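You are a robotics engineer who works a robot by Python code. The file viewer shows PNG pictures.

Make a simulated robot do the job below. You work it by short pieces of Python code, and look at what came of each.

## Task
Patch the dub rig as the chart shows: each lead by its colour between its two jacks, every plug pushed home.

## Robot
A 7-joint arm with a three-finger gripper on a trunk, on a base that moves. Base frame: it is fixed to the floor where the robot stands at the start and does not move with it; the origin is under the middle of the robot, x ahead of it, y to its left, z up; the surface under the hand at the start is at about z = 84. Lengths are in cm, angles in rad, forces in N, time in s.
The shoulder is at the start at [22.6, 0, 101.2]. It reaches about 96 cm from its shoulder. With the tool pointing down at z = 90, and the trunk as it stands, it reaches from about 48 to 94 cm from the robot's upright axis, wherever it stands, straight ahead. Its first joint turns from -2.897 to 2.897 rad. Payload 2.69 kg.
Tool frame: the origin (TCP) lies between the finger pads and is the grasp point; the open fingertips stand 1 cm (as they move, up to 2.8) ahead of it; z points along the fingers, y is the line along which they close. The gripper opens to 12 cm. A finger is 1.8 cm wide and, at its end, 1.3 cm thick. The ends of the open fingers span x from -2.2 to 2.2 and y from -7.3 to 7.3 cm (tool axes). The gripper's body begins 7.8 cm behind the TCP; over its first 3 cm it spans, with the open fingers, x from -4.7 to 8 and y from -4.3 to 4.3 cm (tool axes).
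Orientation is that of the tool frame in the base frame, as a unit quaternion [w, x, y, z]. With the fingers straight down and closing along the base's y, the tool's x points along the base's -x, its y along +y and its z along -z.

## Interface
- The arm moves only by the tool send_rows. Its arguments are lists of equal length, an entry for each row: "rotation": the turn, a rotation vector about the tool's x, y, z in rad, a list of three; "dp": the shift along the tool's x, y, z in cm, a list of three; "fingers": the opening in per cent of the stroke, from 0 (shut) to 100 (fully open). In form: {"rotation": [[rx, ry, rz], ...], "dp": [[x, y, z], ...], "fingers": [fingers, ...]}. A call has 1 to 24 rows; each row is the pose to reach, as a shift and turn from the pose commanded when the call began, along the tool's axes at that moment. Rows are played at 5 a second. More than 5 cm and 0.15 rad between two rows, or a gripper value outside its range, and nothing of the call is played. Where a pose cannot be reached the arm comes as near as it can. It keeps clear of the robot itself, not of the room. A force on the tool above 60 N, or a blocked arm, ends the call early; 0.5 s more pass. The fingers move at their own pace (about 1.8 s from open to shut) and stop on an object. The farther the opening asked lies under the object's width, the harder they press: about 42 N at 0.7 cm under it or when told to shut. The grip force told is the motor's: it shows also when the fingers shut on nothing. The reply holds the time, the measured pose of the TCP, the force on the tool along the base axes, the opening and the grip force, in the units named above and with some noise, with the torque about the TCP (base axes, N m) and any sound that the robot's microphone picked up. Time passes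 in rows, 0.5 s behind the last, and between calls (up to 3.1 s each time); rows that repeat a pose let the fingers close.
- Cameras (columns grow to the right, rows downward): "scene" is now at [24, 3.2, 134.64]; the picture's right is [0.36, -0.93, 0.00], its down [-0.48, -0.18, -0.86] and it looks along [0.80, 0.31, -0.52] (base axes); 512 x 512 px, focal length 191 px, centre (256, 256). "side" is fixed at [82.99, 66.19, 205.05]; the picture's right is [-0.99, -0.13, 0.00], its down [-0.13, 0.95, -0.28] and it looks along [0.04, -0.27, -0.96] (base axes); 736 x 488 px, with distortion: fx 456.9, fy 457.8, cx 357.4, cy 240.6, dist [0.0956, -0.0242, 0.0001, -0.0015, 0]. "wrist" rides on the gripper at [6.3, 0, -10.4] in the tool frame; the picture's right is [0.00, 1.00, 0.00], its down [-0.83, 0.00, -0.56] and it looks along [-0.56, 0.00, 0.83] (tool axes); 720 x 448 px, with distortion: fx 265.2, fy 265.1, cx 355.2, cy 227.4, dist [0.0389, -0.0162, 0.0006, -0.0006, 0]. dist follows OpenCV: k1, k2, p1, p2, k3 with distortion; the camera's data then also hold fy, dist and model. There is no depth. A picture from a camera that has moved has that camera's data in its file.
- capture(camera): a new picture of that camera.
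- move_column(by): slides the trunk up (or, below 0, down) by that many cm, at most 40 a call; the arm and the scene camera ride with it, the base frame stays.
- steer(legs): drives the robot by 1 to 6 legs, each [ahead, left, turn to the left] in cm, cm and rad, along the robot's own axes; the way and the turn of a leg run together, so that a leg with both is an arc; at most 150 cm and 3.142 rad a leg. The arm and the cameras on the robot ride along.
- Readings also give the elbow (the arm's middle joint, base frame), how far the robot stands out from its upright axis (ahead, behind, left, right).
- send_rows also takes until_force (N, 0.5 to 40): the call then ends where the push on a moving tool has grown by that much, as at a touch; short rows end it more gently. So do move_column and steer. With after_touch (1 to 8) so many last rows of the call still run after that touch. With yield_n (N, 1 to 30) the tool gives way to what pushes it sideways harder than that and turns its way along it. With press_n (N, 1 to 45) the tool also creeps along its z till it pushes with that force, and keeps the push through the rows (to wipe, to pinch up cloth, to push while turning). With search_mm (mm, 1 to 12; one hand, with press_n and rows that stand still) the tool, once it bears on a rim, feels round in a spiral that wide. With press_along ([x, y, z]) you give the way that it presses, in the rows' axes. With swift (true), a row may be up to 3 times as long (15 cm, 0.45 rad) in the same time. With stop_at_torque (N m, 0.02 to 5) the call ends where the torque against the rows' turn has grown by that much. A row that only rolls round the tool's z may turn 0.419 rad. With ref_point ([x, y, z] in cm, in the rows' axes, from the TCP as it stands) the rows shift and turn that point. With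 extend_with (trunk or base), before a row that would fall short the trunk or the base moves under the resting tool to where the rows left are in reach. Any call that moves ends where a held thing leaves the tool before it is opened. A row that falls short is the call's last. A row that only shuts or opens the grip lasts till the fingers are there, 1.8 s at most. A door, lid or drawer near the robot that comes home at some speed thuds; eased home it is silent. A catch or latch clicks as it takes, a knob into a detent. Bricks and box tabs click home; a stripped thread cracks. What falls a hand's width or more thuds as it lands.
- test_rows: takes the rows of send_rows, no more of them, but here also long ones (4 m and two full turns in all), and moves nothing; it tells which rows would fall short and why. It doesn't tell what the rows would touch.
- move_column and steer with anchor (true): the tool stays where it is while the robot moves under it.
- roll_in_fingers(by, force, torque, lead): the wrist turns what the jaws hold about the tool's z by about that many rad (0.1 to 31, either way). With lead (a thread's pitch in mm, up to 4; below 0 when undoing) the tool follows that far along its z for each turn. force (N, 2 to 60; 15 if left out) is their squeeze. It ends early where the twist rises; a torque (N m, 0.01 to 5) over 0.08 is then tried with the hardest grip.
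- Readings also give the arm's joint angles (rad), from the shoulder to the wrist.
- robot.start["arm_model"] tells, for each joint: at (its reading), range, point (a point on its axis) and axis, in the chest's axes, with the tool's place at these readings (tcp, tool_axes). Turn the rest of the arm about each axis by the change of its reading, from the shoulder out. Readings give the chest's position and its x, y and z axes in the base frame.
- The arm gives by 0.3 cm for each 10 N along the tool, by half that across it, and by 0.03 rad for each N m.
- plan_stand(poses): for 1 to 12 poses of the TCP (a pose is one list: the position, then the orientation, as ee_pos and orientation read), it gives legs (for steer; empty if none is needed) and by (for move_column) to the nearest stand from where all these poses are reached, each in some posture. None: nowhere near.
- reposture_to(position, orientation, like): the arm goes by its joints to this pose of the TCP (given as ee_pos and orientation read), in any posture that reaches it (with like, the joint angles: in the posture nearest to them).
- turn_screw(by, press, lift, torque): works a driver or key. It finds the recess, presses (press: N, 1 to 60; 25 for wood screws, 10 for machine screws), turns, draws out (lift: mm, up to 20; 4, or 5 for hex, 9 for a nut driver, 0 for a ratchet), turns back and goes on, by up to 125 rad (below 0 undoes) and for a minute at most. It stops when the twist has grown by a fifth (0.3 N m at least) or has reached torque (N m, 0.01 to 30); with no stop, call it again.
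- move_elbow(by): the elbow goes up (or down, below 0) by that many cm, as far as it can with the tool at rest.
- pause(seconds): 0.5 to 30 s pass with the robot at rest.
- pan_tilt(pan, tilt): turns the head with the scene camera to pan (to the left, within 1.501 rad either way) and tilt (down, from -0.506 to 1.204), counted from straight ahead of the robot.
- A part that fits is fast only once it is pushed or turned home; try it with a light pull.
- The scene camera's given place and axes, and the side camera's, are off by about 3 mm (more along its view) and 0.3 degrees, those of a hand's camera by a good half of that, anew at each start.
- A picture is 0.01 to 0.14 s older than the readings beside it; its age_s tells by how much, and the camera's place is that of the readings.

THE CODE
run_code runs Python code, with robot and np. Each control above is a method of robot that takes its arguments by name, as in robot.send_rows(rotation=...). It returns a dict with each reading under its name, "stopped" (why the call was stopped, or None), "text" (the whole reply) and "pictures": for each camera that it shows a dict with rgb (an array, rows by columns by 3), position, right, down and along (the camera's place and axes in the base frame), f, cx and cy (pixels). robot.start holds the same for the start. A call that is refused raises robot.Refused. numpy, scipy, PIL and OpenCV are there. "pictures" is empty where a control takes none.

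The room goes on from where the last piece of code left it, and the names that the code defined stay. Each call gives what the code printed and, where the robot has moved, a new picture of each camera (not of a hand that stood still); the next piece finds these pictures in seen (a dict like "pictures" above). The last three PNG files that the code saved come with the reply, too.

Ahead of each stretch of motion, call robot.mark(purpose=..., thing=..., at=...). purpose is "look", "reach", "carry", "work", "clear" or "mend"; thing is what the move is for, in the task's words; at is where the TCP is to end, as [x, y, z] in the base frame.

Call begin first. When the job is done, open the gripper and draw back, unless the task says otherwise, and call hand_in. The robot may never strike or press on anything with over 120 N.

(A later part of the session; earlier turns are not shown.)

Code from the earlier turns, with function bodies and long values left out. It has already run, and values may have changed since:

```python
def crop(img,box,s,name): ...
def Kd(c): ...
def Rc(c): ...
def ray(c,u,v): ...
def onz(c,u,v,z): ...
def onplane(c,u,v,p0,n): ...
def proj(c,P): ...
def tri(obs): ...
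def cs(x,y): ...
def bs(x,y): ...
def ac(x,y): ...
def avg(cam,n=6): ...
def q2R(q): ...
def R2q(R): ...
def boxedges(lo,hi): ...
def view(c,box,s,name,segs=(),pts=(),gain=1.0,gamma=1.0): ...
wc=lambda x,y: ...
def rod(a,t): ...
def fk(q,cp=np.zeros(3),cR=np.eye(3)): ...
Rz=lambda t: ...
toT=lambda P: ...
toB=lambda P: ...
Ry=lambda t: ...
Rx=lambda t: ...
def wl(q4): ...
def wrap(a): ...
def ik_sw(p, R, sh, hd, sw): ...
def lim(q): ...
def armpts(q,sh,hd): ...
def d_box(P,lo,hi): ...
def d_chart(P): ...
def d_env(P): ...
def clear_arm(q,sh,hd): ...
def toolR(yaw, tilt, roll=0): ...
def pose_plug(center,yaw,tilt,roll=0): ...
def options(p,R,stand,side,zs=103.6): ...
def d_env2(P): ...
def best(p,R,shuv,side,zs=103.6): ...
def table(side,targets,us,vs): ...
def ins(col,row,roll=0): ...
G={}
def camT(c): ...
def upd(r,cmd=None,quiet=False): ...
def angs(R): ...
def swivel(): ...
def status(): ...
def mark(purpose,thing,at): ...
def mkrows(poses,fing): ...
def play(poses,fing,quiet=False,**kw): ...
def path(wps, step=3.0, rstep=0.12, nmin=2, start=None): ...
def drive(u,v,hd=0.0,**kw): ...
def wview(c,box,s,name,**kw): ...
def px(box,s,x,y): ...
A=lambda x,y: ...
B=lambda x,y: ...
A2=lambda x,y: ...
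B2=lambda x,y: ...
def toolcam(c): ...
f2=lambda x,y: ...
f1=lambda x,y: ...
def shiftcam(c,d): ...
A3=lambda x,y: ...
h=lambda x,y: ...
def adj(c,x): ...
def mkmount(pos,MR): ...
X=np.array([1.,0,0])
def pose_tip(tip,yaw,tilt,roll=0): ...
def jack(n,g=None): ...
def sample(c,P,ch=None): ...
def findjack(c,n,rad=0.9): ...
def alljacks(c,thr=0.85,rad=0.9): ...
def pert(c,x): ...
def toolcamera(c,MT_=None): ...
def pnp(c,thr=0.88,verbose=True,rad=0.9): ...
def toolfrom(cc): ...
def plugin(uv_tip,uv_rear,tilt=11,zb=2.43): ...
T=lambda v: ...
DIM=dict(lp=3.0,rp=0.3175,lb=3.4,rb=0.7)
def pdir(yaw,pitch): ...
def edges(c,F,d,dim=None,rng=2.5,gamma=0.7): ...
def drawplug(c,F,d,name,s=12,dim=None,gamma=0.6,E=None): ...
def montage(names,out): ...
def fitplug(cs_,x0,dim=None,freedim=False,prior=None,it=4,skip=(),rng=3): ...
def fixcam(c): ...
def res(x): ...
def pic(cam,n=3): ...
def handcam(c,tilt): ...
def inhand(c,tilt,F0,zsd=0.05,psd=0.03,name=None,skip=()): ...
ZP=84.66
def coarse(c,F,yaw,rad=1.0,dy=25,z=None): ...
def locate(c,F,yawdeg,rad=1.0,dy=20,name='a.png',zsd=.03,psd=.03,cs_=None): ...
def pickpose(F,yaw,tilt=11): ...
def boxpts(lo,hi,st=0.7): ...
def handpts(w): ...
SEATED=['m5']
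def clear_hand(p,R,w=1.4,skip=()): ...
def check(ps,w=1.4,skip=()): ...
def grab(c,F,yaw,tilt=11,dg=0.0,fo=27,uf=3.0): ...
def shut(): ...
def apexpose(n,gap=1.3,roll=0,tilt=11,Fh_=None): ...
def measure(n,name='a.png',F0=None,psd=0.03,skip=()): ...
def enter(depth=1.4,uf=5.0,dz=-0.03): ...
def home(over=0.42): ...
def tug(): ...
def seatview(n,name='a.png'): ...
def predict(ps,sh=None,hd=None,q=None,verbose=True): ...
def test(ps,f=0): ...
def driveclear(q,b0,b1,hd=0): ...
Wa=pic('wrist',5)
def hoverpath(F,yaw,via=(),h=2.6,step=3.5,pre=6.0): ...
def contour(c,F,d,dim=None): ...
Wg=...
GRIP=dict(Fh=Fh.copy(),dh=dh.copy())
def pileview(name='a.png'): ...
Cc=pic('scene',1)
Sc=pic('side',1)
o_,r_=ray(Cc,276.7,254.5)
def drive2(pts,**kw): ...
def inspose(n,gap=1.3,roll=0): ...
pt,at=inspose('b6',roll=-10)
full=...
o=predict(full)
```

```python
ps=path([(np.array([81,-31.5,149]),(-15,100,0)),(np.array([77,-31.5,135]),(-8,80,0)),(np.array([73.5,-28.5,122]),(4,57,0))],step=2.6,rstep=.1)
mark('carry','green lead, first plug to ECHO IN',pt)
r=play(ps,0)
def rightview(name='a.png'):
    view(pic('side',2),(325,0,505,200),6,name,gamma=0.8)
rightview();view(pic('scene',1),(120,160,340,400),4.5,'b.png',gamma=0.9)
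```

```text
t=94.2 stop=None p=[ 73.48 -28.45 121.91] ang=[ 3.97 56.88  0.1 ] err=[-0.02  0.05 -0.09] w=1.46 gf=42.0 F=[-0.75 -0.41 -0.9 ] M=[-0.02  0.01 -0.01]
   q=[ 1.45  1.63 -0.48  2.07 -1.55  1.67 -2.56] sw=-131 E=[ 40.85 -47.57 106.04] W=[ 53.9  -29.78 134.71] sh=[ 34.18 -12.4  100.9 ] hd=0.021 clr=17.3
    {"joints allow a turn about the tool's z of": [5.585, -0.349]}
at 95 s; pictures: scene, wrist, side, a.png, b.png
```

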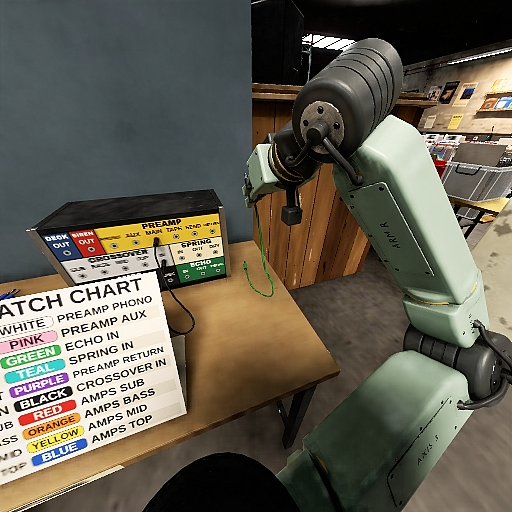

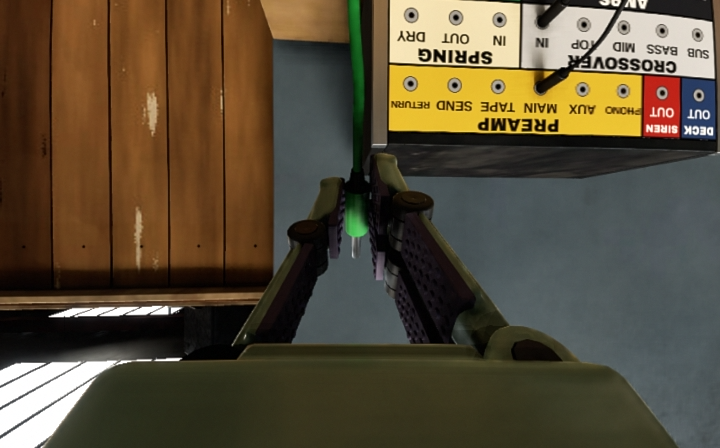

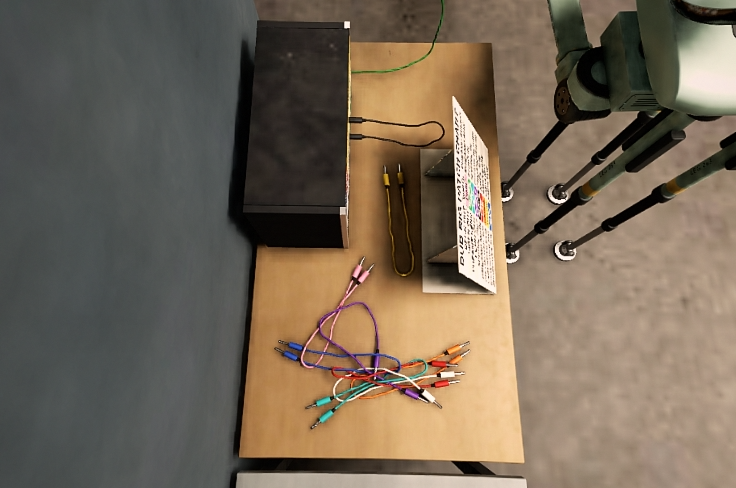

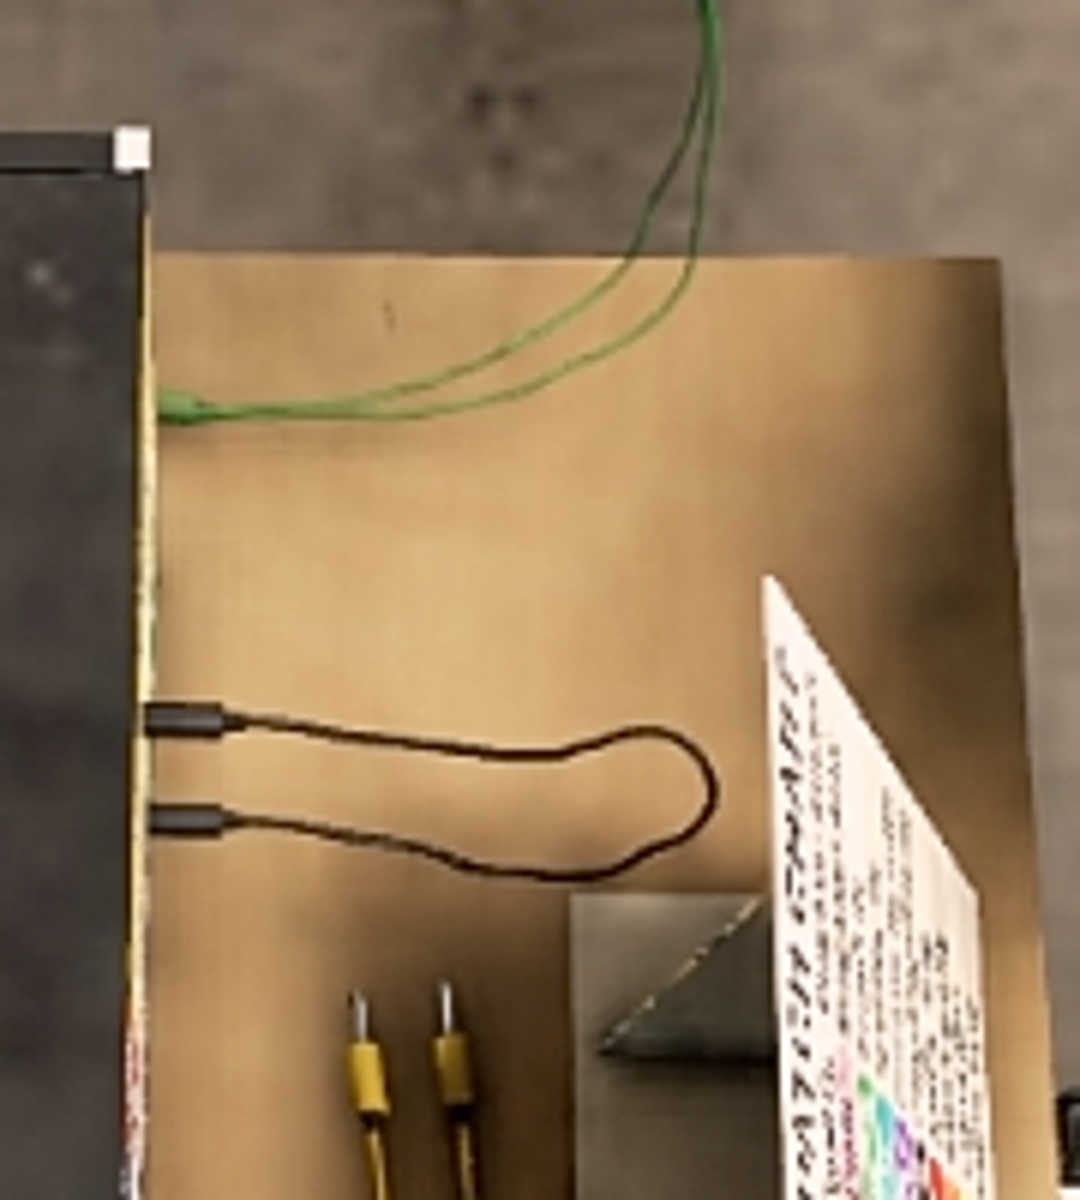

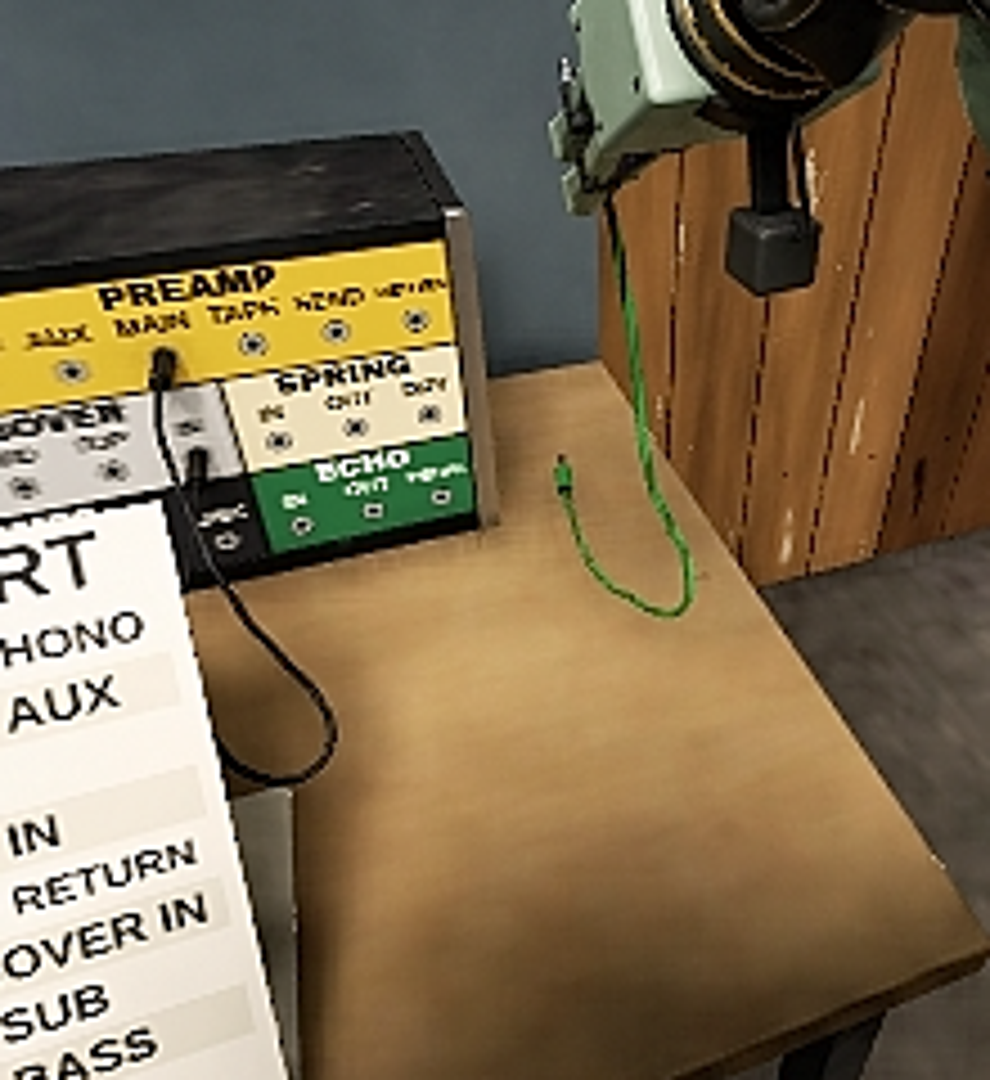

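```python
ps=path([(np.array([73.5,-20,108]),(14,32,0)),(np.array([80,-12.5,98]),(7,18,-6))],step=2.8,rstep=.1)
check(ps);o=predict(ps);print(armpts(o[-1][0],G['sh'],G['hd'])[0])
r=play(ps,0)
rightview()
```

```text
n 13 {'chart': (5.0, 11), 'wrist-chart': 13.3}
pred q_end [ 1.08  1.62 -1.05  2.04 -1.47  1.73 -2.24] sw [-131, -127, -121, -115, -109, -106, -104] -104 min clr 7.8 min lim 0.21
[ 54.35 -42.23 104.29]
t=99.4 stop=None p=[ 79.87 -12.46  97.88] ang=[ 7.09 17.93 -6.22] err=[-0.13  0.04 -0.12] w=1.46 gf=41.8 F=[-0.58  0.17  0.2 ] M=[-0.   -0.01 -0.01]
   q=[ 1.12  1.68 -1.1   2.05 -1.42  1.65 -2.25] sw=-99 E=[ 53.22 -42.5  106.6 ] W=[ 73.08 -15.55 120.3 ] sh=[ 34.27 -12.21 100.94] hd=0.019 clr=7.8
    {"joints allow a turn about the tool's z of": [4.538, -0.698]}
at 99 s; pictures: scene, wrist, side, a.png
```

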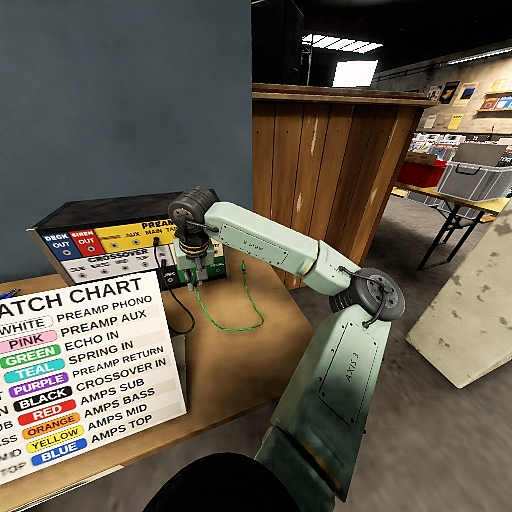

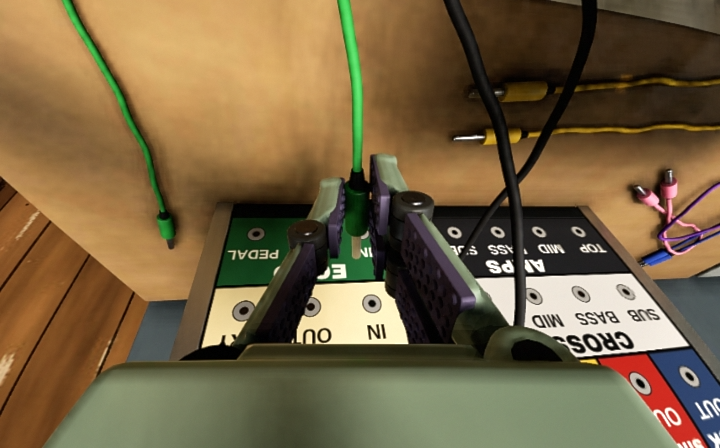

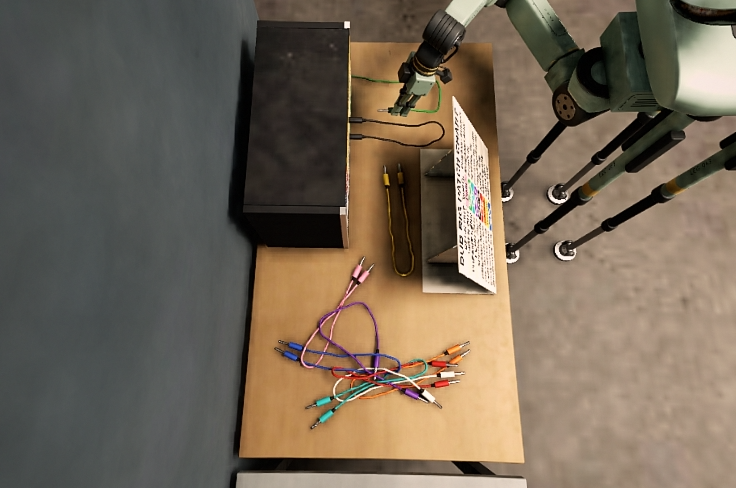

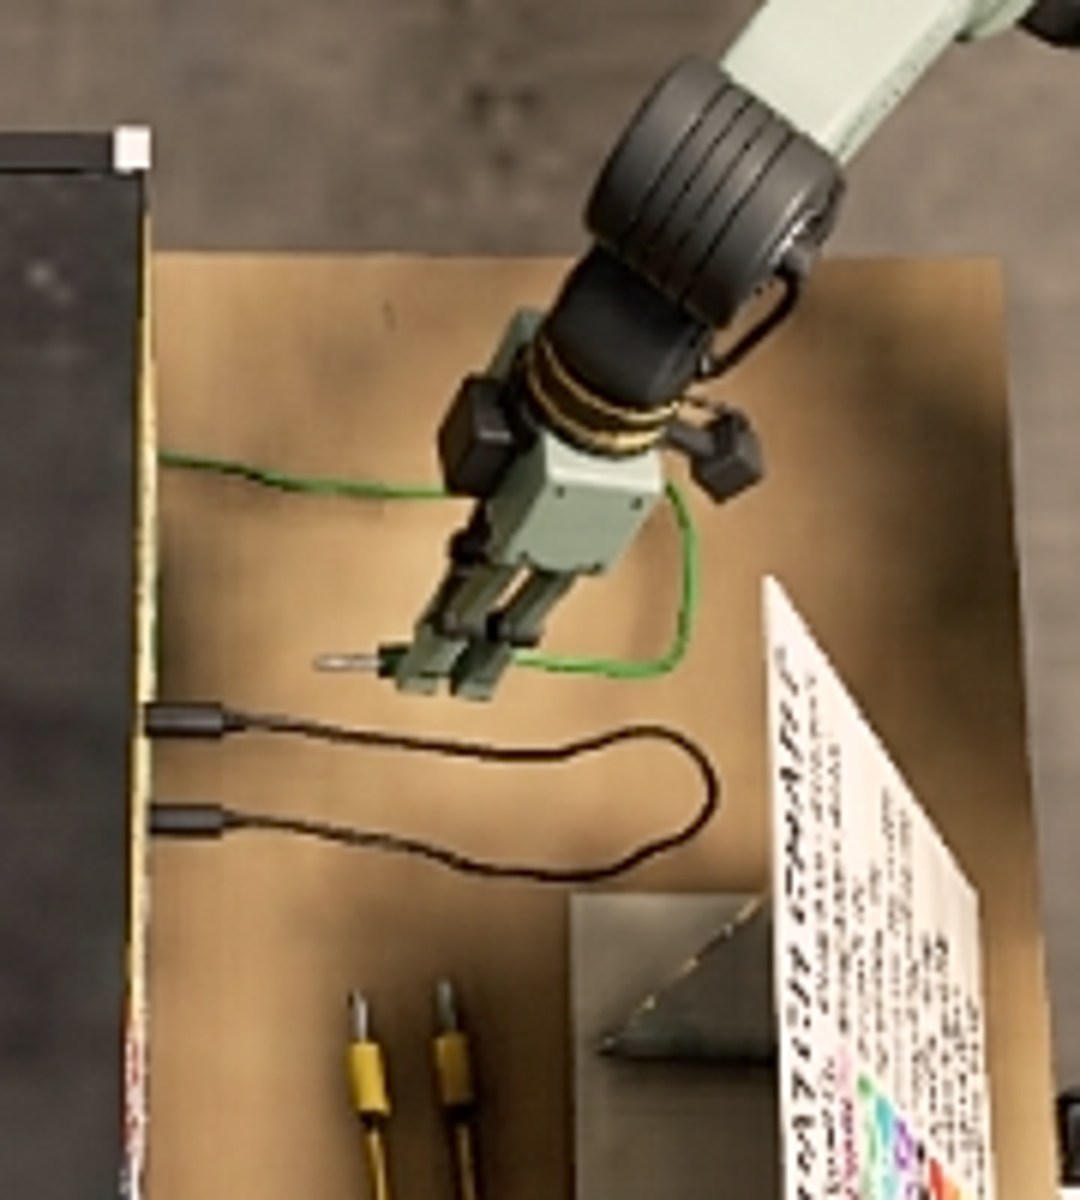

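```python
def inhand2(c,name=None,zsd=0.01,psd=0.03,skip=()):
    hc,R=handcam(c,11);Fw=R@GRIP['Fh'];dw=R@GRIP['dh'];p0_=np.arcsin(dw[2]);y0=np.arctan2(dw[1],dw[0])
    x,sd,E,rms=fitplug([hc],[*Fw,y0,p0_],prior=lambda y:[(y[2]-Fw[2])/zsd,(y[4]-p0_)/psd],skip=skip,rng=2)
    if name: drawplug(hc,x[:3],pdir(*x[3:5]),name,E=E[0])
    print('in hand: F',R.T@x[:3],'yaw,pitch',np.degrees(x[3:5]),'was',GRIP['Fh'],np.degrees([y0,p0_]),'rms',round(rms,2))
    return R.T@x[:3],R.T@pdir(*x[3:5])
def measure(n,name='a.png',**kw):
    c=pic('wrist',4);cc=pnp(c);pv_,Rv=toolfrom(cc)
    Fh,dh=inhand2(c,name,**kw)
    ap=pv_+Rv@(Fh+DIM['lp']*dh);d=Rv@dh;m=jack(n)-ap
    print('tool',pv_,angs(Rv),'jack-apex',m,'plug yaw,pitch',np.degrees([np.arctan2(d[1],d[0]),np.arcsin(d[2])]))
    G.update(m=m,d=d,Fh=Fh,dh=dh,ap=ap,pv=pv_,Rv=Rv,cc=cc,pread=G['p'].copy());return m
ps=path([(pt+[-1.8,-0.5,1.2],at),(pt,at)],step=2.4)
check(ps);predict(ps)
r=play(ps,0)
m=measure('b6')
```

```text
n 6 {'rig': (4.7, 5), 'chart': (5.6, 0), 'm5': (3.9, 5), 't5': (5.1, 5), 'wrist-chart': 11.7}
pred q_end [ 0.98  1.6  -1.27  1.9  -1.55  1.56 -2.17] sw [-99, -99, -99, -99, -99, -99] -99 min clr 6.2 min lim 0.36
t=101.1 stop=None p=[85.98 -9.39 90.66] ang=[ 0.08 13.99 -9.92] err=[ 0.02 -0.04  0.02] w=1.46 gf=41.8 F=[ 0.09  0.79 -0.1 ] M=[ 0.01 -0.   -0.01]
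   q=[ 0.98  1.61 -1.28  1.9  -1.54  1.55 -2.17] sw=-98 E=[ 57.72 -39.62 103.51] W=[ 80.35 -13.13 113.22] sh=[ 34.26 -12.21 100.95] hd=0.019 clr=7.3
    {"joints allow a turn about the tool's z of": [5.236, -0.698]}
pnp ['b1', 'b3', 'b4', 'b6', 'b8', 'm3'] corr [ 0.01  0.07 -0.02] [ 0.   -0.03 -0.15] rms px 0.03
in hand: F [-2.78 -0.04  2.94] yaw,pitch [-0.66 -1.44] was [-2.69 -0.01  2.93] [-0.78 -3.05] rms 0.38
tool [85.87 -9.24 90.53] [  0.48  14.24 -10.1 ] jack-apex [ 1.31 -0.13  0.  ] plug yaw,pitch [-0.49  1.65]
at 101 s; pictures: scene, wrist, side, a.png
```

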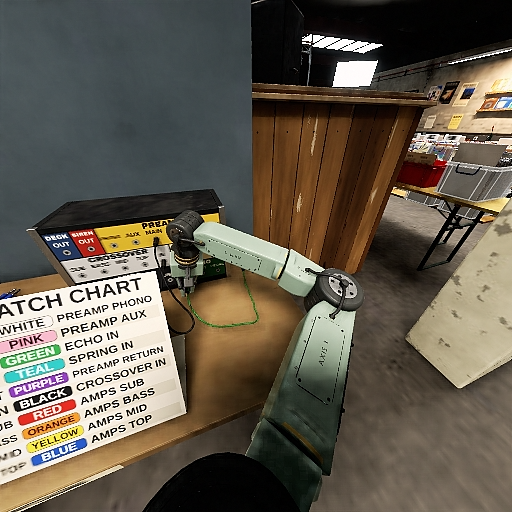

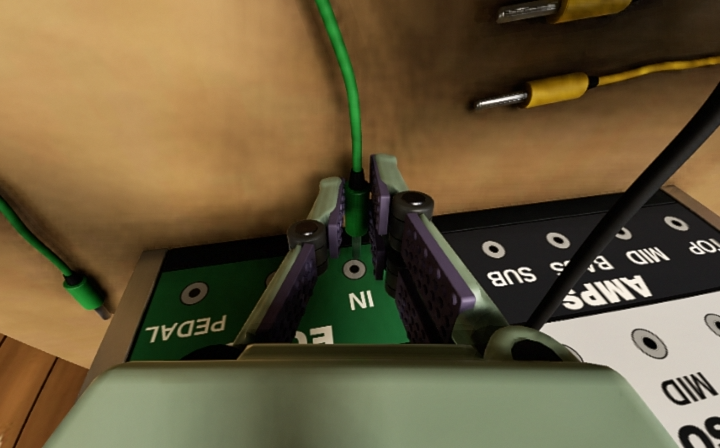

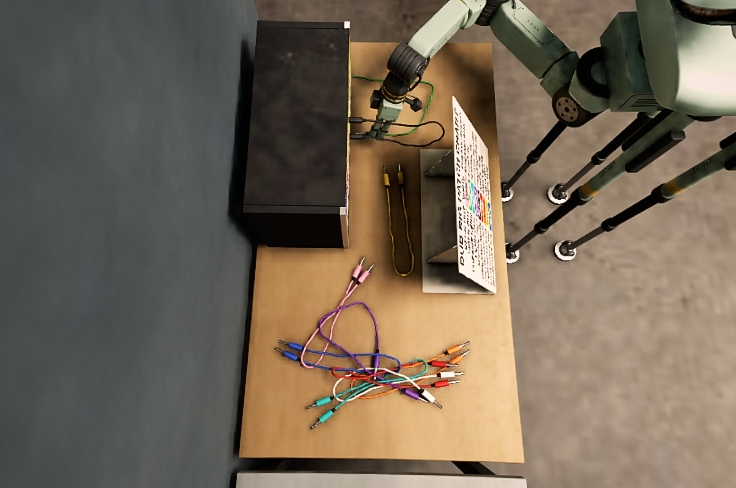

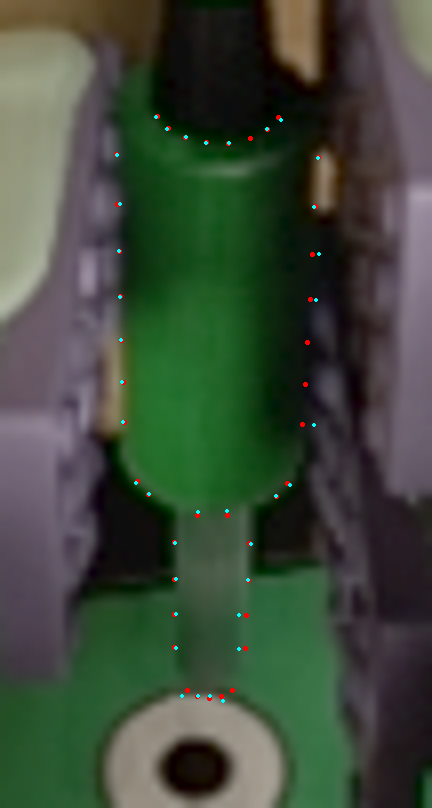

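```python
Wn=pic('wrist',6)
view(Wg,(335,165,380,275),9,'t0.png',gamma=0.5);view(Wn,(335,165,380,275),9,'t1.png',gamma=0.5);montage(['t0.png','t1.png'],'a.png')
for c in (Wg,Wn):
    inhand2(c,skip=('tip','bs','ps'),psd=.2);inhand2(c,skip=('bs',),psd=.2)
```

```text
in hand: F [-2.71  0.    2.93] yaw,pitch [ 0.16 -2.59] was [-2.69 -0.01  2.93] [-0.78 -3.05] rms 0.1
in hand: F [-2.69 -0.03  2.93] yaw,pitch [-0.33 -3.01] was [-2.69 -0.01  2.93] [-0.78 -3.05] rms 0.15
in hand: F [-2.76 -0.03  2.94] yaw,pitch [-0.48 -1.73] was [-2.69 -0.01  2.93] [-0.78 -3.05] rms 0.12
in hand: F [-2.78 -0.04  2.94] yaw,pitch [-0.61 -1.4 ] was [-2.69 -0.01  2.93] [-0.78 -3.05] rms 0.3
at 101 s; pictures: t0.png, t1.png, a.png
```

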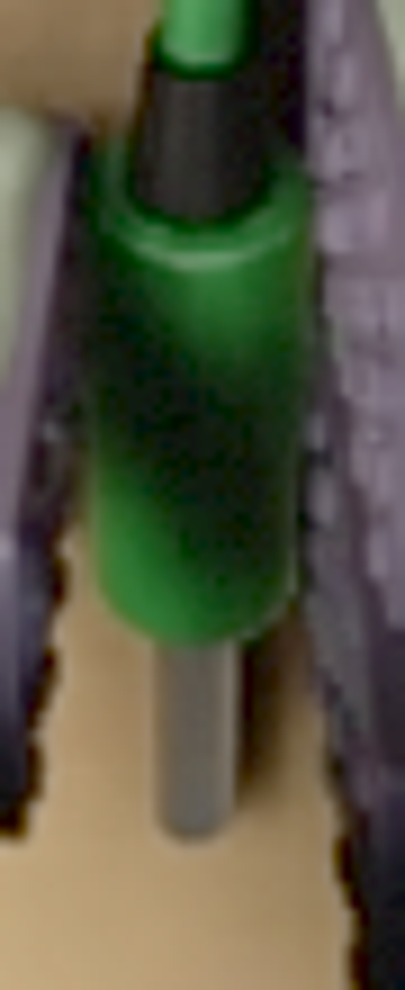

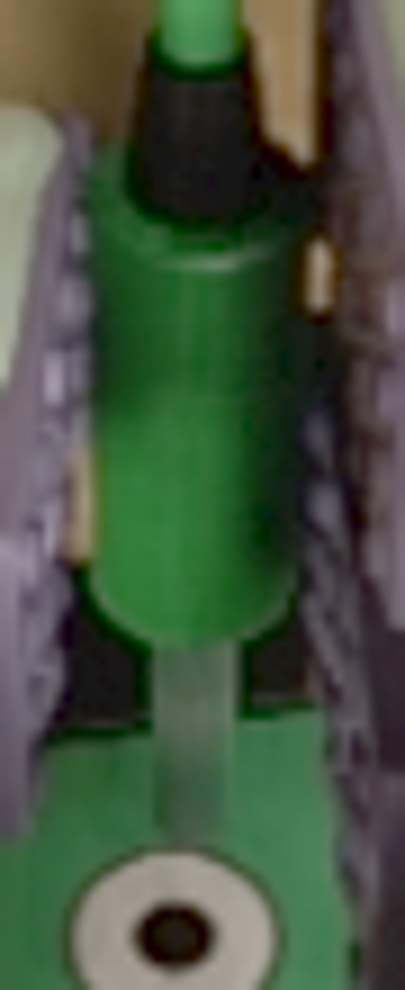

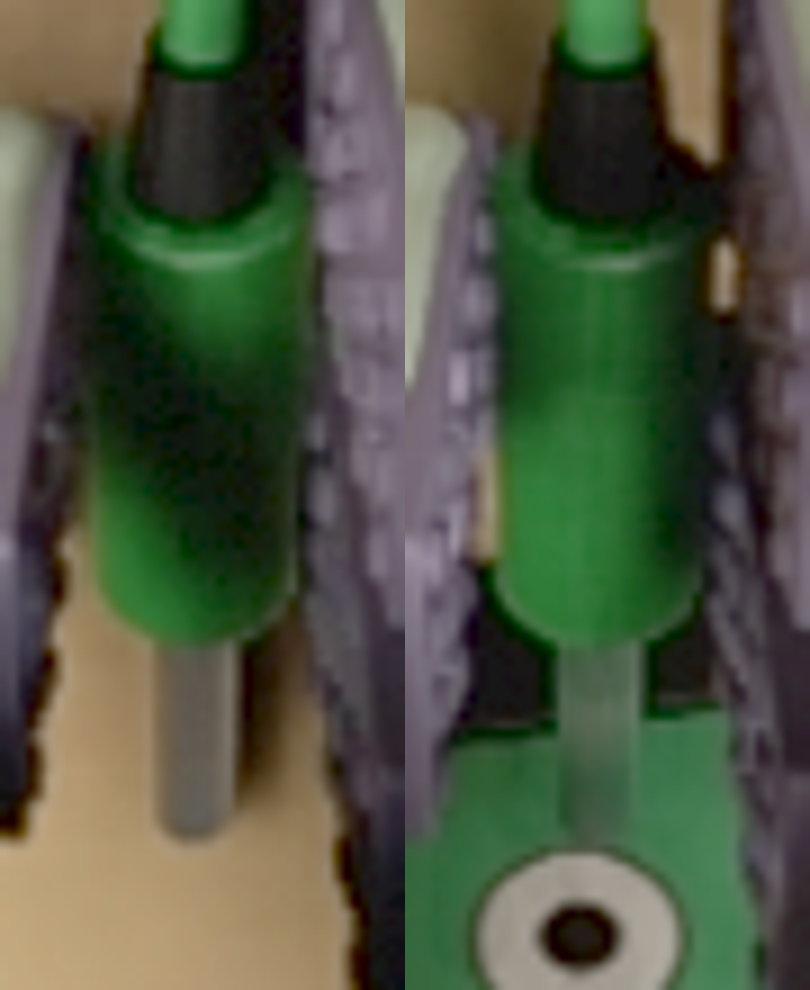

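```python
def tug():
    p,R=G['pc'].copy(),G['Rc'].copy();u0=G['p'][0];b=max(0,-G['F'][0])/30+0.2
    r=play([(p+[-b*.7,0,0],R),(p+[-b,0,0],R),(p+[-b,0,0],R)],0,quiet=True);print('tug: F',G['F'],'moved',round(G['p'][0]-u0,2),r.get('heard'))
def seatview(n,name='a.png'):
    c=pic('wrist',3);cc=pnp(c,verbose=False);pv_,Rv=toolfrom(cc)
    print('barrel front - jack',pv_+Rv@GRIP['Fh']-jack(n));view(c,(320,170,395,270),7,name,gamma=0.55)
def insert(n,thing,dz=-0.02):
    mark('work',thing,G['pc']+G['m']+[3.0,0,0])
    ok=False
    if enter(dz=dz)>1.0:
        h_,sh_=home()
        if h_: tug();ok=True
    seatview(n)
    if ok: SEATED.append(n)
    return ok
insert('b6','green lead, first plug into ECHO IN',dz=0.02)
```

```text
enter: stopped None depth 1.16 F [-3.6  -2.29 -1.1 ] M [-0.03  0.08 -0.11] None
home: stopped None short -0.11 F [-15.61  -3.37   2.  ] M [-0.11  0.27 -0.01] heard snap
tug: F [ 1.24 -2.26  2.2 ] moved 0.02 None
barrel front - jack [ 0.05  0.03 -0.  ]
at 106 s; pictures: scene, wrist, side, a.png
```

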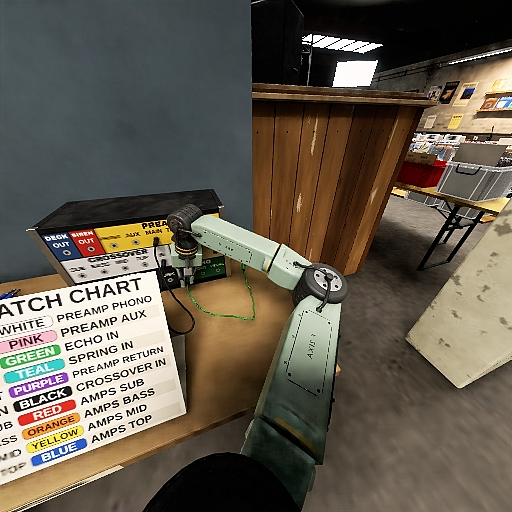

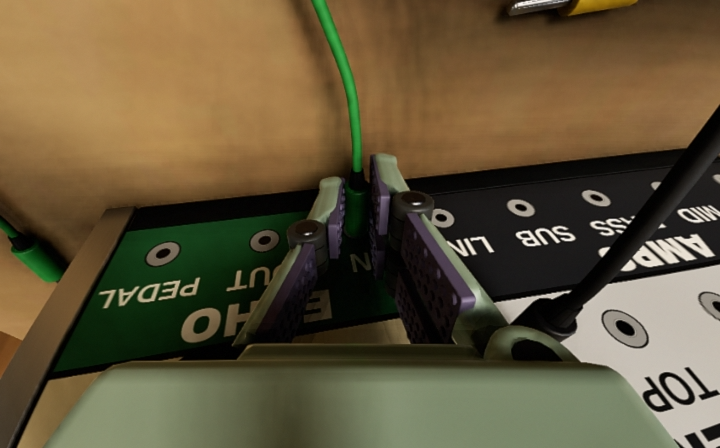

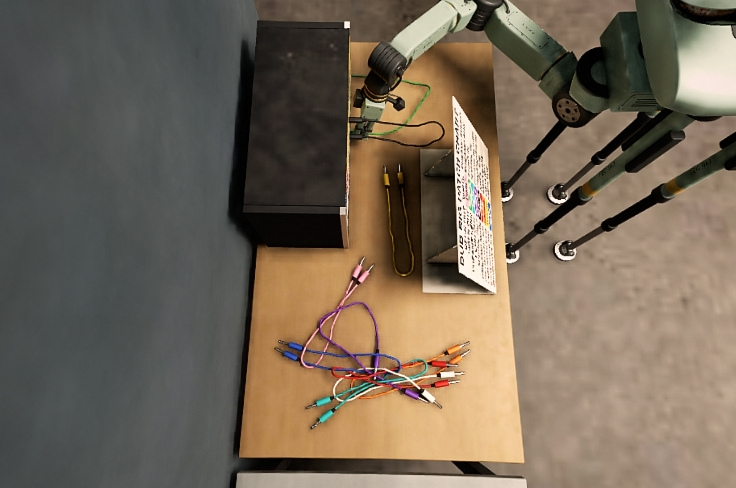

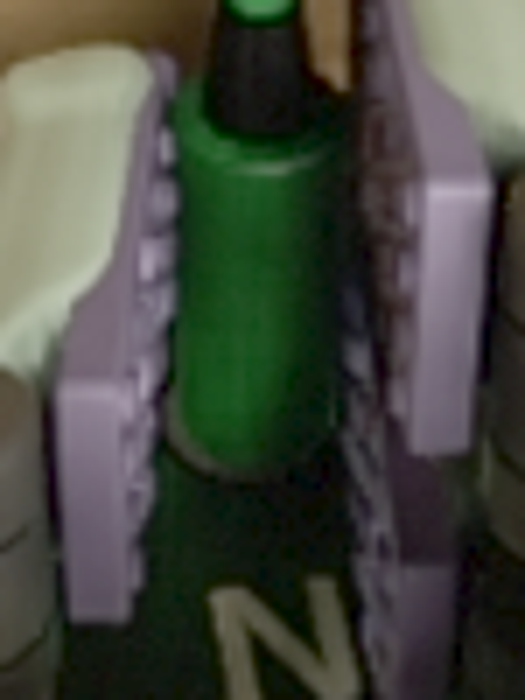

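```python
Sx=pic('side',8)
box=(265,290,485,440);view(Sx,box,6,'a.png',gamma=0.8)
```

```text
at 106 s; pictures: a.png
```

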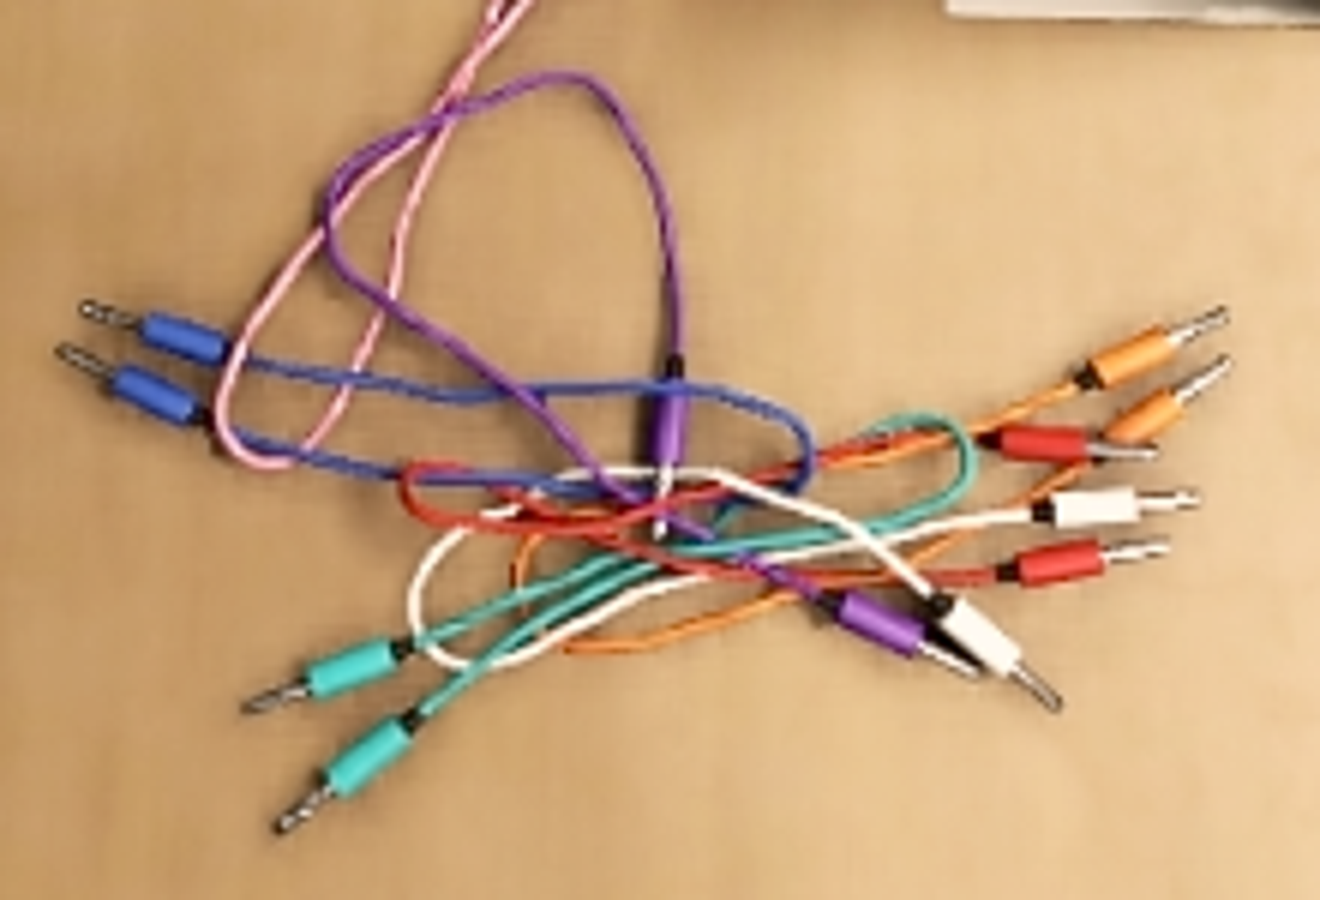

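```python
SOFF=np.array([0.25,0.3,0])
def fromside(c,box,s,tip,rel):
    A_=onz(c,*px(box,s,*tip),ZP);B_=onz(c,*px(box,s,*rel),ZP);d=(A_-B_)/np.linalg.norm(A_-B_);return (A_+B_)/2+0.7*d+SOFF,float(np.degrees(np.arctan2(d[1],d[0])))
T1=fromside(Sx,box,6,(243,707),(412,645));T2=fromside(Sx,box,6,(278,830),(420,712));print(T1,T2)
for F,y in (T1,T2):
    p,R=pickpose(F,y)
    for stand in [(18,70,0),(18,73,0),(18,78,0),(19,84,0)]:
        o=options(p,R,stand,-1,101.2);print('    ',stand,[(a,round(float(c),1),round(float(q[6]),2)) for a,c,q in o if a in(-70,-85,-100)])
print(G['q'])
```

```text
(array([100.45,  63.24,  84.66]), 19.559783564644086) (array([99.3 , 66.98, 84.66]), 38.50311772179784)
     (18, 70, 0) [(-70, 5.1, -2.88), (-85, 1.8, -2.84), (-100, 0.5, -2.83)]
     (18, 73, 0) [(-70, 7.2, -2.95), (-85, 4.1, -2.91), (-100, 2.7, -2.9)]
     (18, 78, 0) [(-70, 10.8, -3.07), (-85, 8.1, -3.02), (-100, 6.7, -3.01)]
     (19, 84, 0) [(-70, 13.4, 3.08), (-85, 12.7, 3.13), (-100, 11.4, 3.14)]
     (18, 70, 0) [(-70, 5.3, 3.09), (-85, 1.9, -3.14), (-100, 1.1, -3.12)]
     (18, 73, 0) [(-70, 7.5, 3.02), (-85, 4.2, 3.08), (-100, 3.1, 3.1)]
     (18, 78, 0) [(-70, 11.1, 2.91), (-85, 8.2, 2.96), (-100, 7.0, 2.99)]
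     (19, 84, 0) [(-70, 13.4, 2.77), (-85, 12.8, 2.83), (-100, 11.5, 2.86)]
[ 0.9   1.63 -1.3   1.73 -1.55  1.54 -2.25]
at 106 s; pictures: none, as the robot has not moved
```

```python
def letgo(thing,to):
    mark('clear',thing,to);play([(G['pc']+[0.1,0,0],G['Rc'].copy())],27,quiet=True)
p=G['pc'].copy();a0=angs(G['Rc'])
ps=path([(p+[-1.0,-0.35,2.0],a0),(np.array([82,-16,103]),(0,16,-6)),(np.array([76,-26,118]),(-5,24,0))],step=3.5)
check(ps,3.2);o=predict(ps);test(ps,27);driveclear(o[-1][0],G['base'],(17,76))
letgo('green lead, first plug',(76,-26,118))
r=play(ps,27)
driveclear(G['q'],G['base'],(17,76))
mark('reach','teal lead',(82,63,118))
r=drive(17,75,0)
Wa=pic('wrist',5)
wview(Wa,(200,0,520,220),4,'a.png',gamma=.8)
```

```text
n 12 {'rig': (1.1, 0), 'm5': (2.6, 0), 't5': (3.4, 0), 'b6': (1.0, 0), 'wrist-chart': 16.2}
pred q_end [ 1.32  1.94 -0.77  1.73 -1.29  1.92 -2.42] sw [-98, -98, -98, -98, -101, -104] -104 min clr 3.9 min lim 0.09
every row is in reach
drive clearance arm/hand [13.09  7.78]
t=109.8 stop=None p=[ 75.97 -25.93 117.95] ang=[-4.91 23.9  -0.18] err=[-0.03  0.07 -0.05] w=3.21 gf=0.0 F=[-0.15 -0.39  0.  ] M=[-0.01  0.01  0.02]
   q=[ 1.35  1.97 -0.8   1.74 -1.26  1.88 -2.42] sw=-100 E=[ 44.34 -43.2  117.37] W=[ 66.48 -25.25 139.65] sh=[ 34.19 -12.44 101.26] hd=0.021 clr=17.7
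    {"joints allow a turn about the tool's z of": [0.349, -0.524]}
drive clearance arm/hand [14.16  7.81]
t=117.1 stop=None p=[ 81.31  60.91 117.99] ang=[-6.1  24.01 -0.08] err=[0. 0. 0.] w=3.21 gf=0.1 F=[-0.09  0.92  0.2 ] M=[-0.02  0.01  0.  ]
   q=[ 1.35  1.97 -0.8   1.74 -1.26  1.88 -2.42] sw=-100 E=[ 49.37  44.28 117.26] W=[ 71.96  61.7  139.49] sh=[ 39.92  75.27 101.16] hd=-0.004 clr=14.2
at 117 s; pictures: scene, wrist, side, a.png
```

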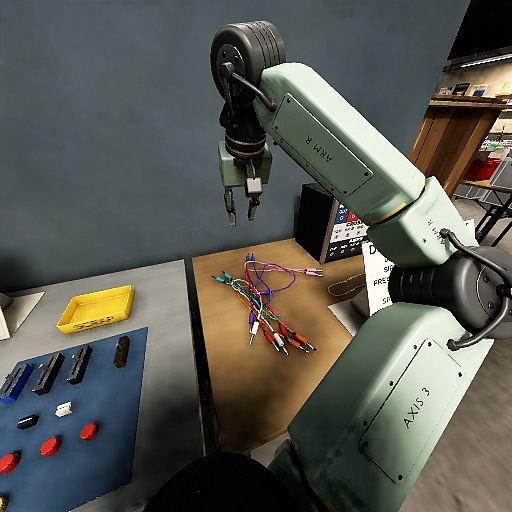

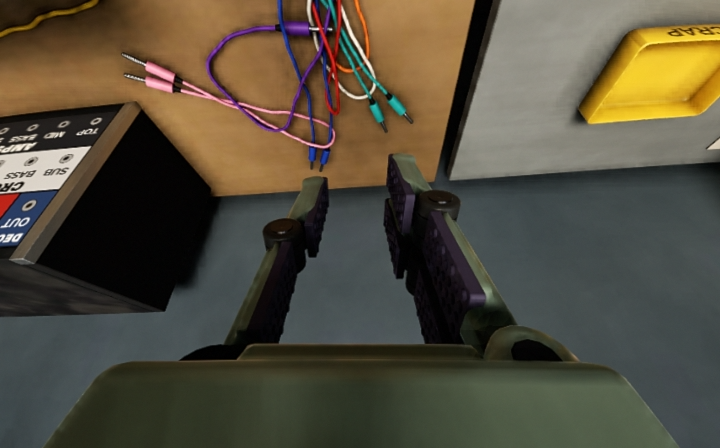

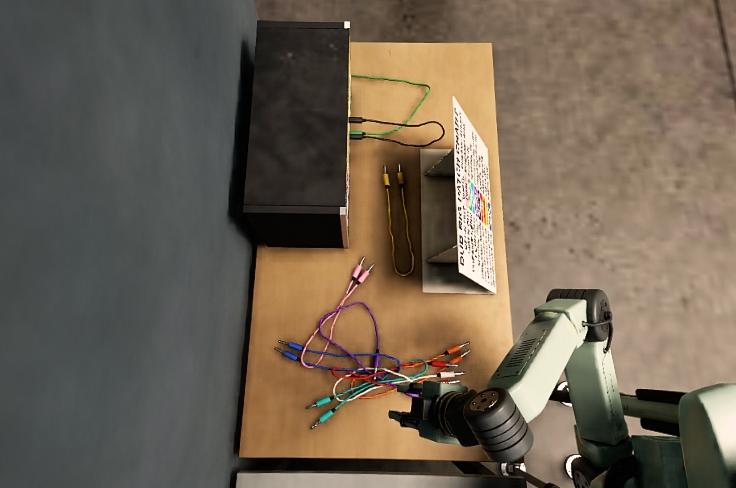

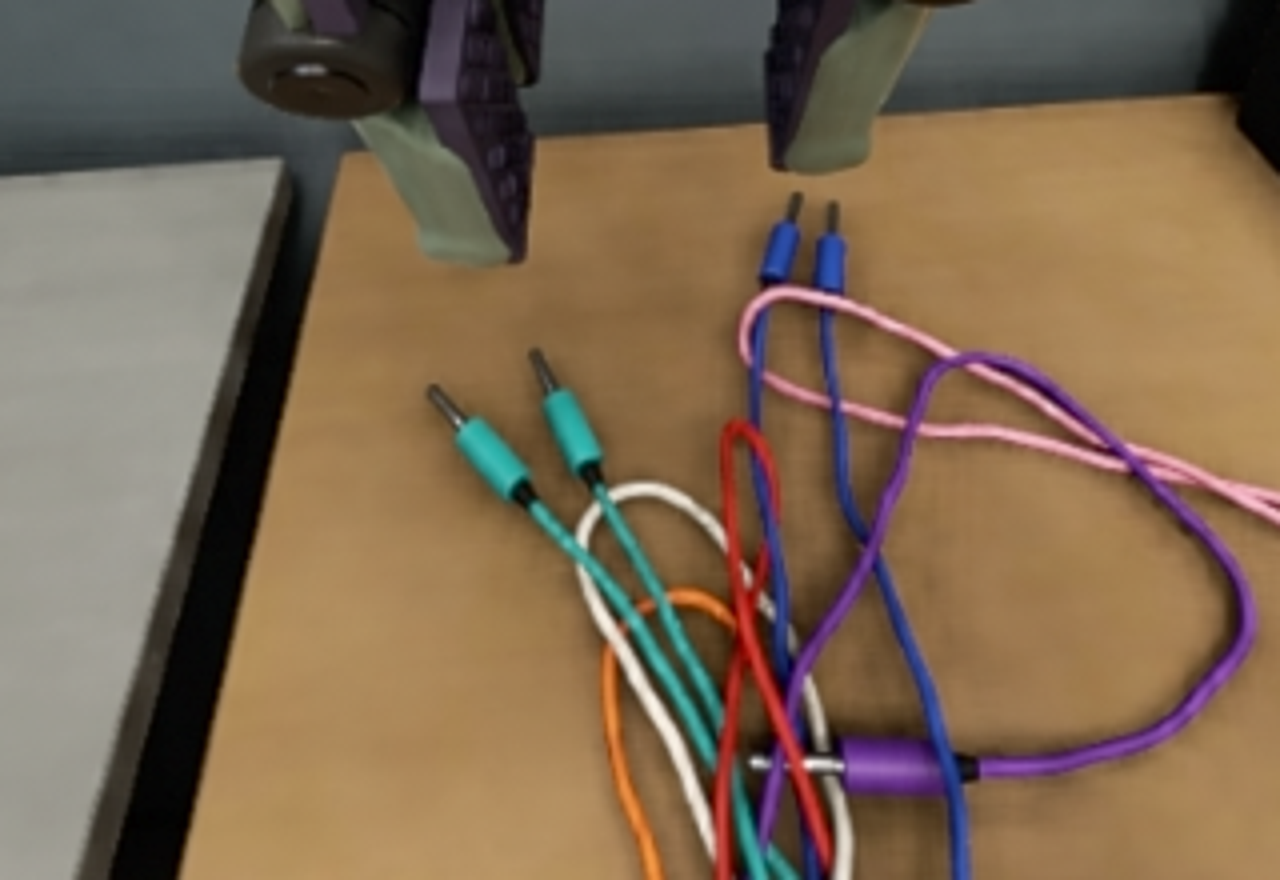

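```python
F,yaw=locate(Wa,T1[0],T1[1],rad=.8,dy=10,name=None)
for y in (yaw,yaw-4,yaw-8):
    ps,pg=hoverpath(F,y,[(np.array([91,61,105]),(y*.4,16,0))]);o=predict(ps+[pickpose(F,y)]);test(ps+[pickpose(F,y)],27)
```

```text
plug F [100.06  63.5   84.66] yaw,pitch [20.69 -1.75] rms 0.38
pred q_end [ 1.04  1.56 -1.33  1.58 -1.61  1.63 -2.97] sw [-100, -100, -100, -100, -100, -100, -100] -100 min clr 4.7 min lim 0.02
every row is in reach
pred q_end [ 1.03  1.56 -1.33  1.59 -1.63  1.63 -2.89] sw [-100, -100, -100, -100, -100, -100] -100 min clr 4.8 min lim 0.1
every row is in reach
pred q_end [ 1.03  1.56 -1.33  1.6  -1.64  1.63 -2.81] sw [-100, -100, -100, -100, -100, -100, -100] -100 min clr 4.8 min lim 0.14
every row is in reach
at 117 s; pictures: scene, wrist, side
```

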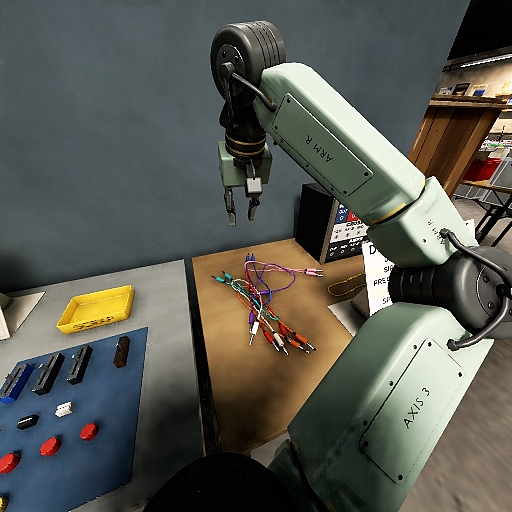

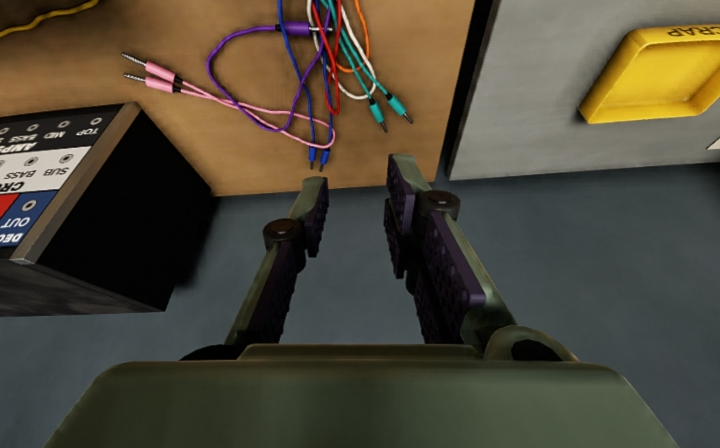

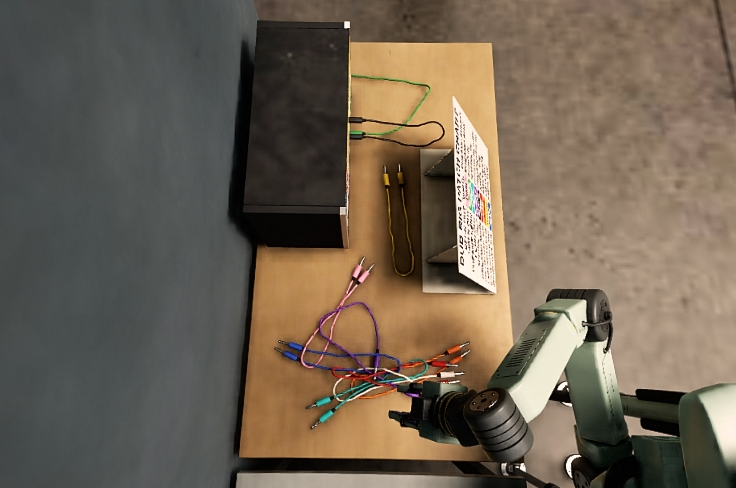

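```python
ps,pg=hoverpath(F,yaw-3,[(np.array([91,61,105]),(7,16,0))])
mark('reach','teal lead, first plug',pg)
r=play(ps,22)
Wh=pic('wrist',3);F,yaw=locate(Wh,F,yaw,psd=.1,zsd=.005)
wview(Wh,(250,40,500,290),3.6,'b.png',gamma=.7)
```

```text
t=119.6 stop=None p=[97.21 62.63 89.55] ang=[17.65 10.8  -0.01] err=[ 0.11  0.07 -0.18] w=2.6 gf=0.0 F=[-0.05  0.41  0.7 ] M=[-0.03  0.    0.02]
   q=[ 1.03  1.62 -1.33  1.56 -1.56  1.63 -2.92] sw=-98 E=[ 61.19  46.17 103.9 ] W=[ 92.94  61.08 112.73] sh=[ 39.91  75.3  101.17] hd=-0.004 clr=5.2
    {"joints allow a turn about the tool's z of": [5.934, 0.0]}
plug F [100.42  63.3   84.66] yaw,pitch [20.65  0.02] rms 0.29
at 120 s; pictures: scene, wrist, side, a.png, b.png
```

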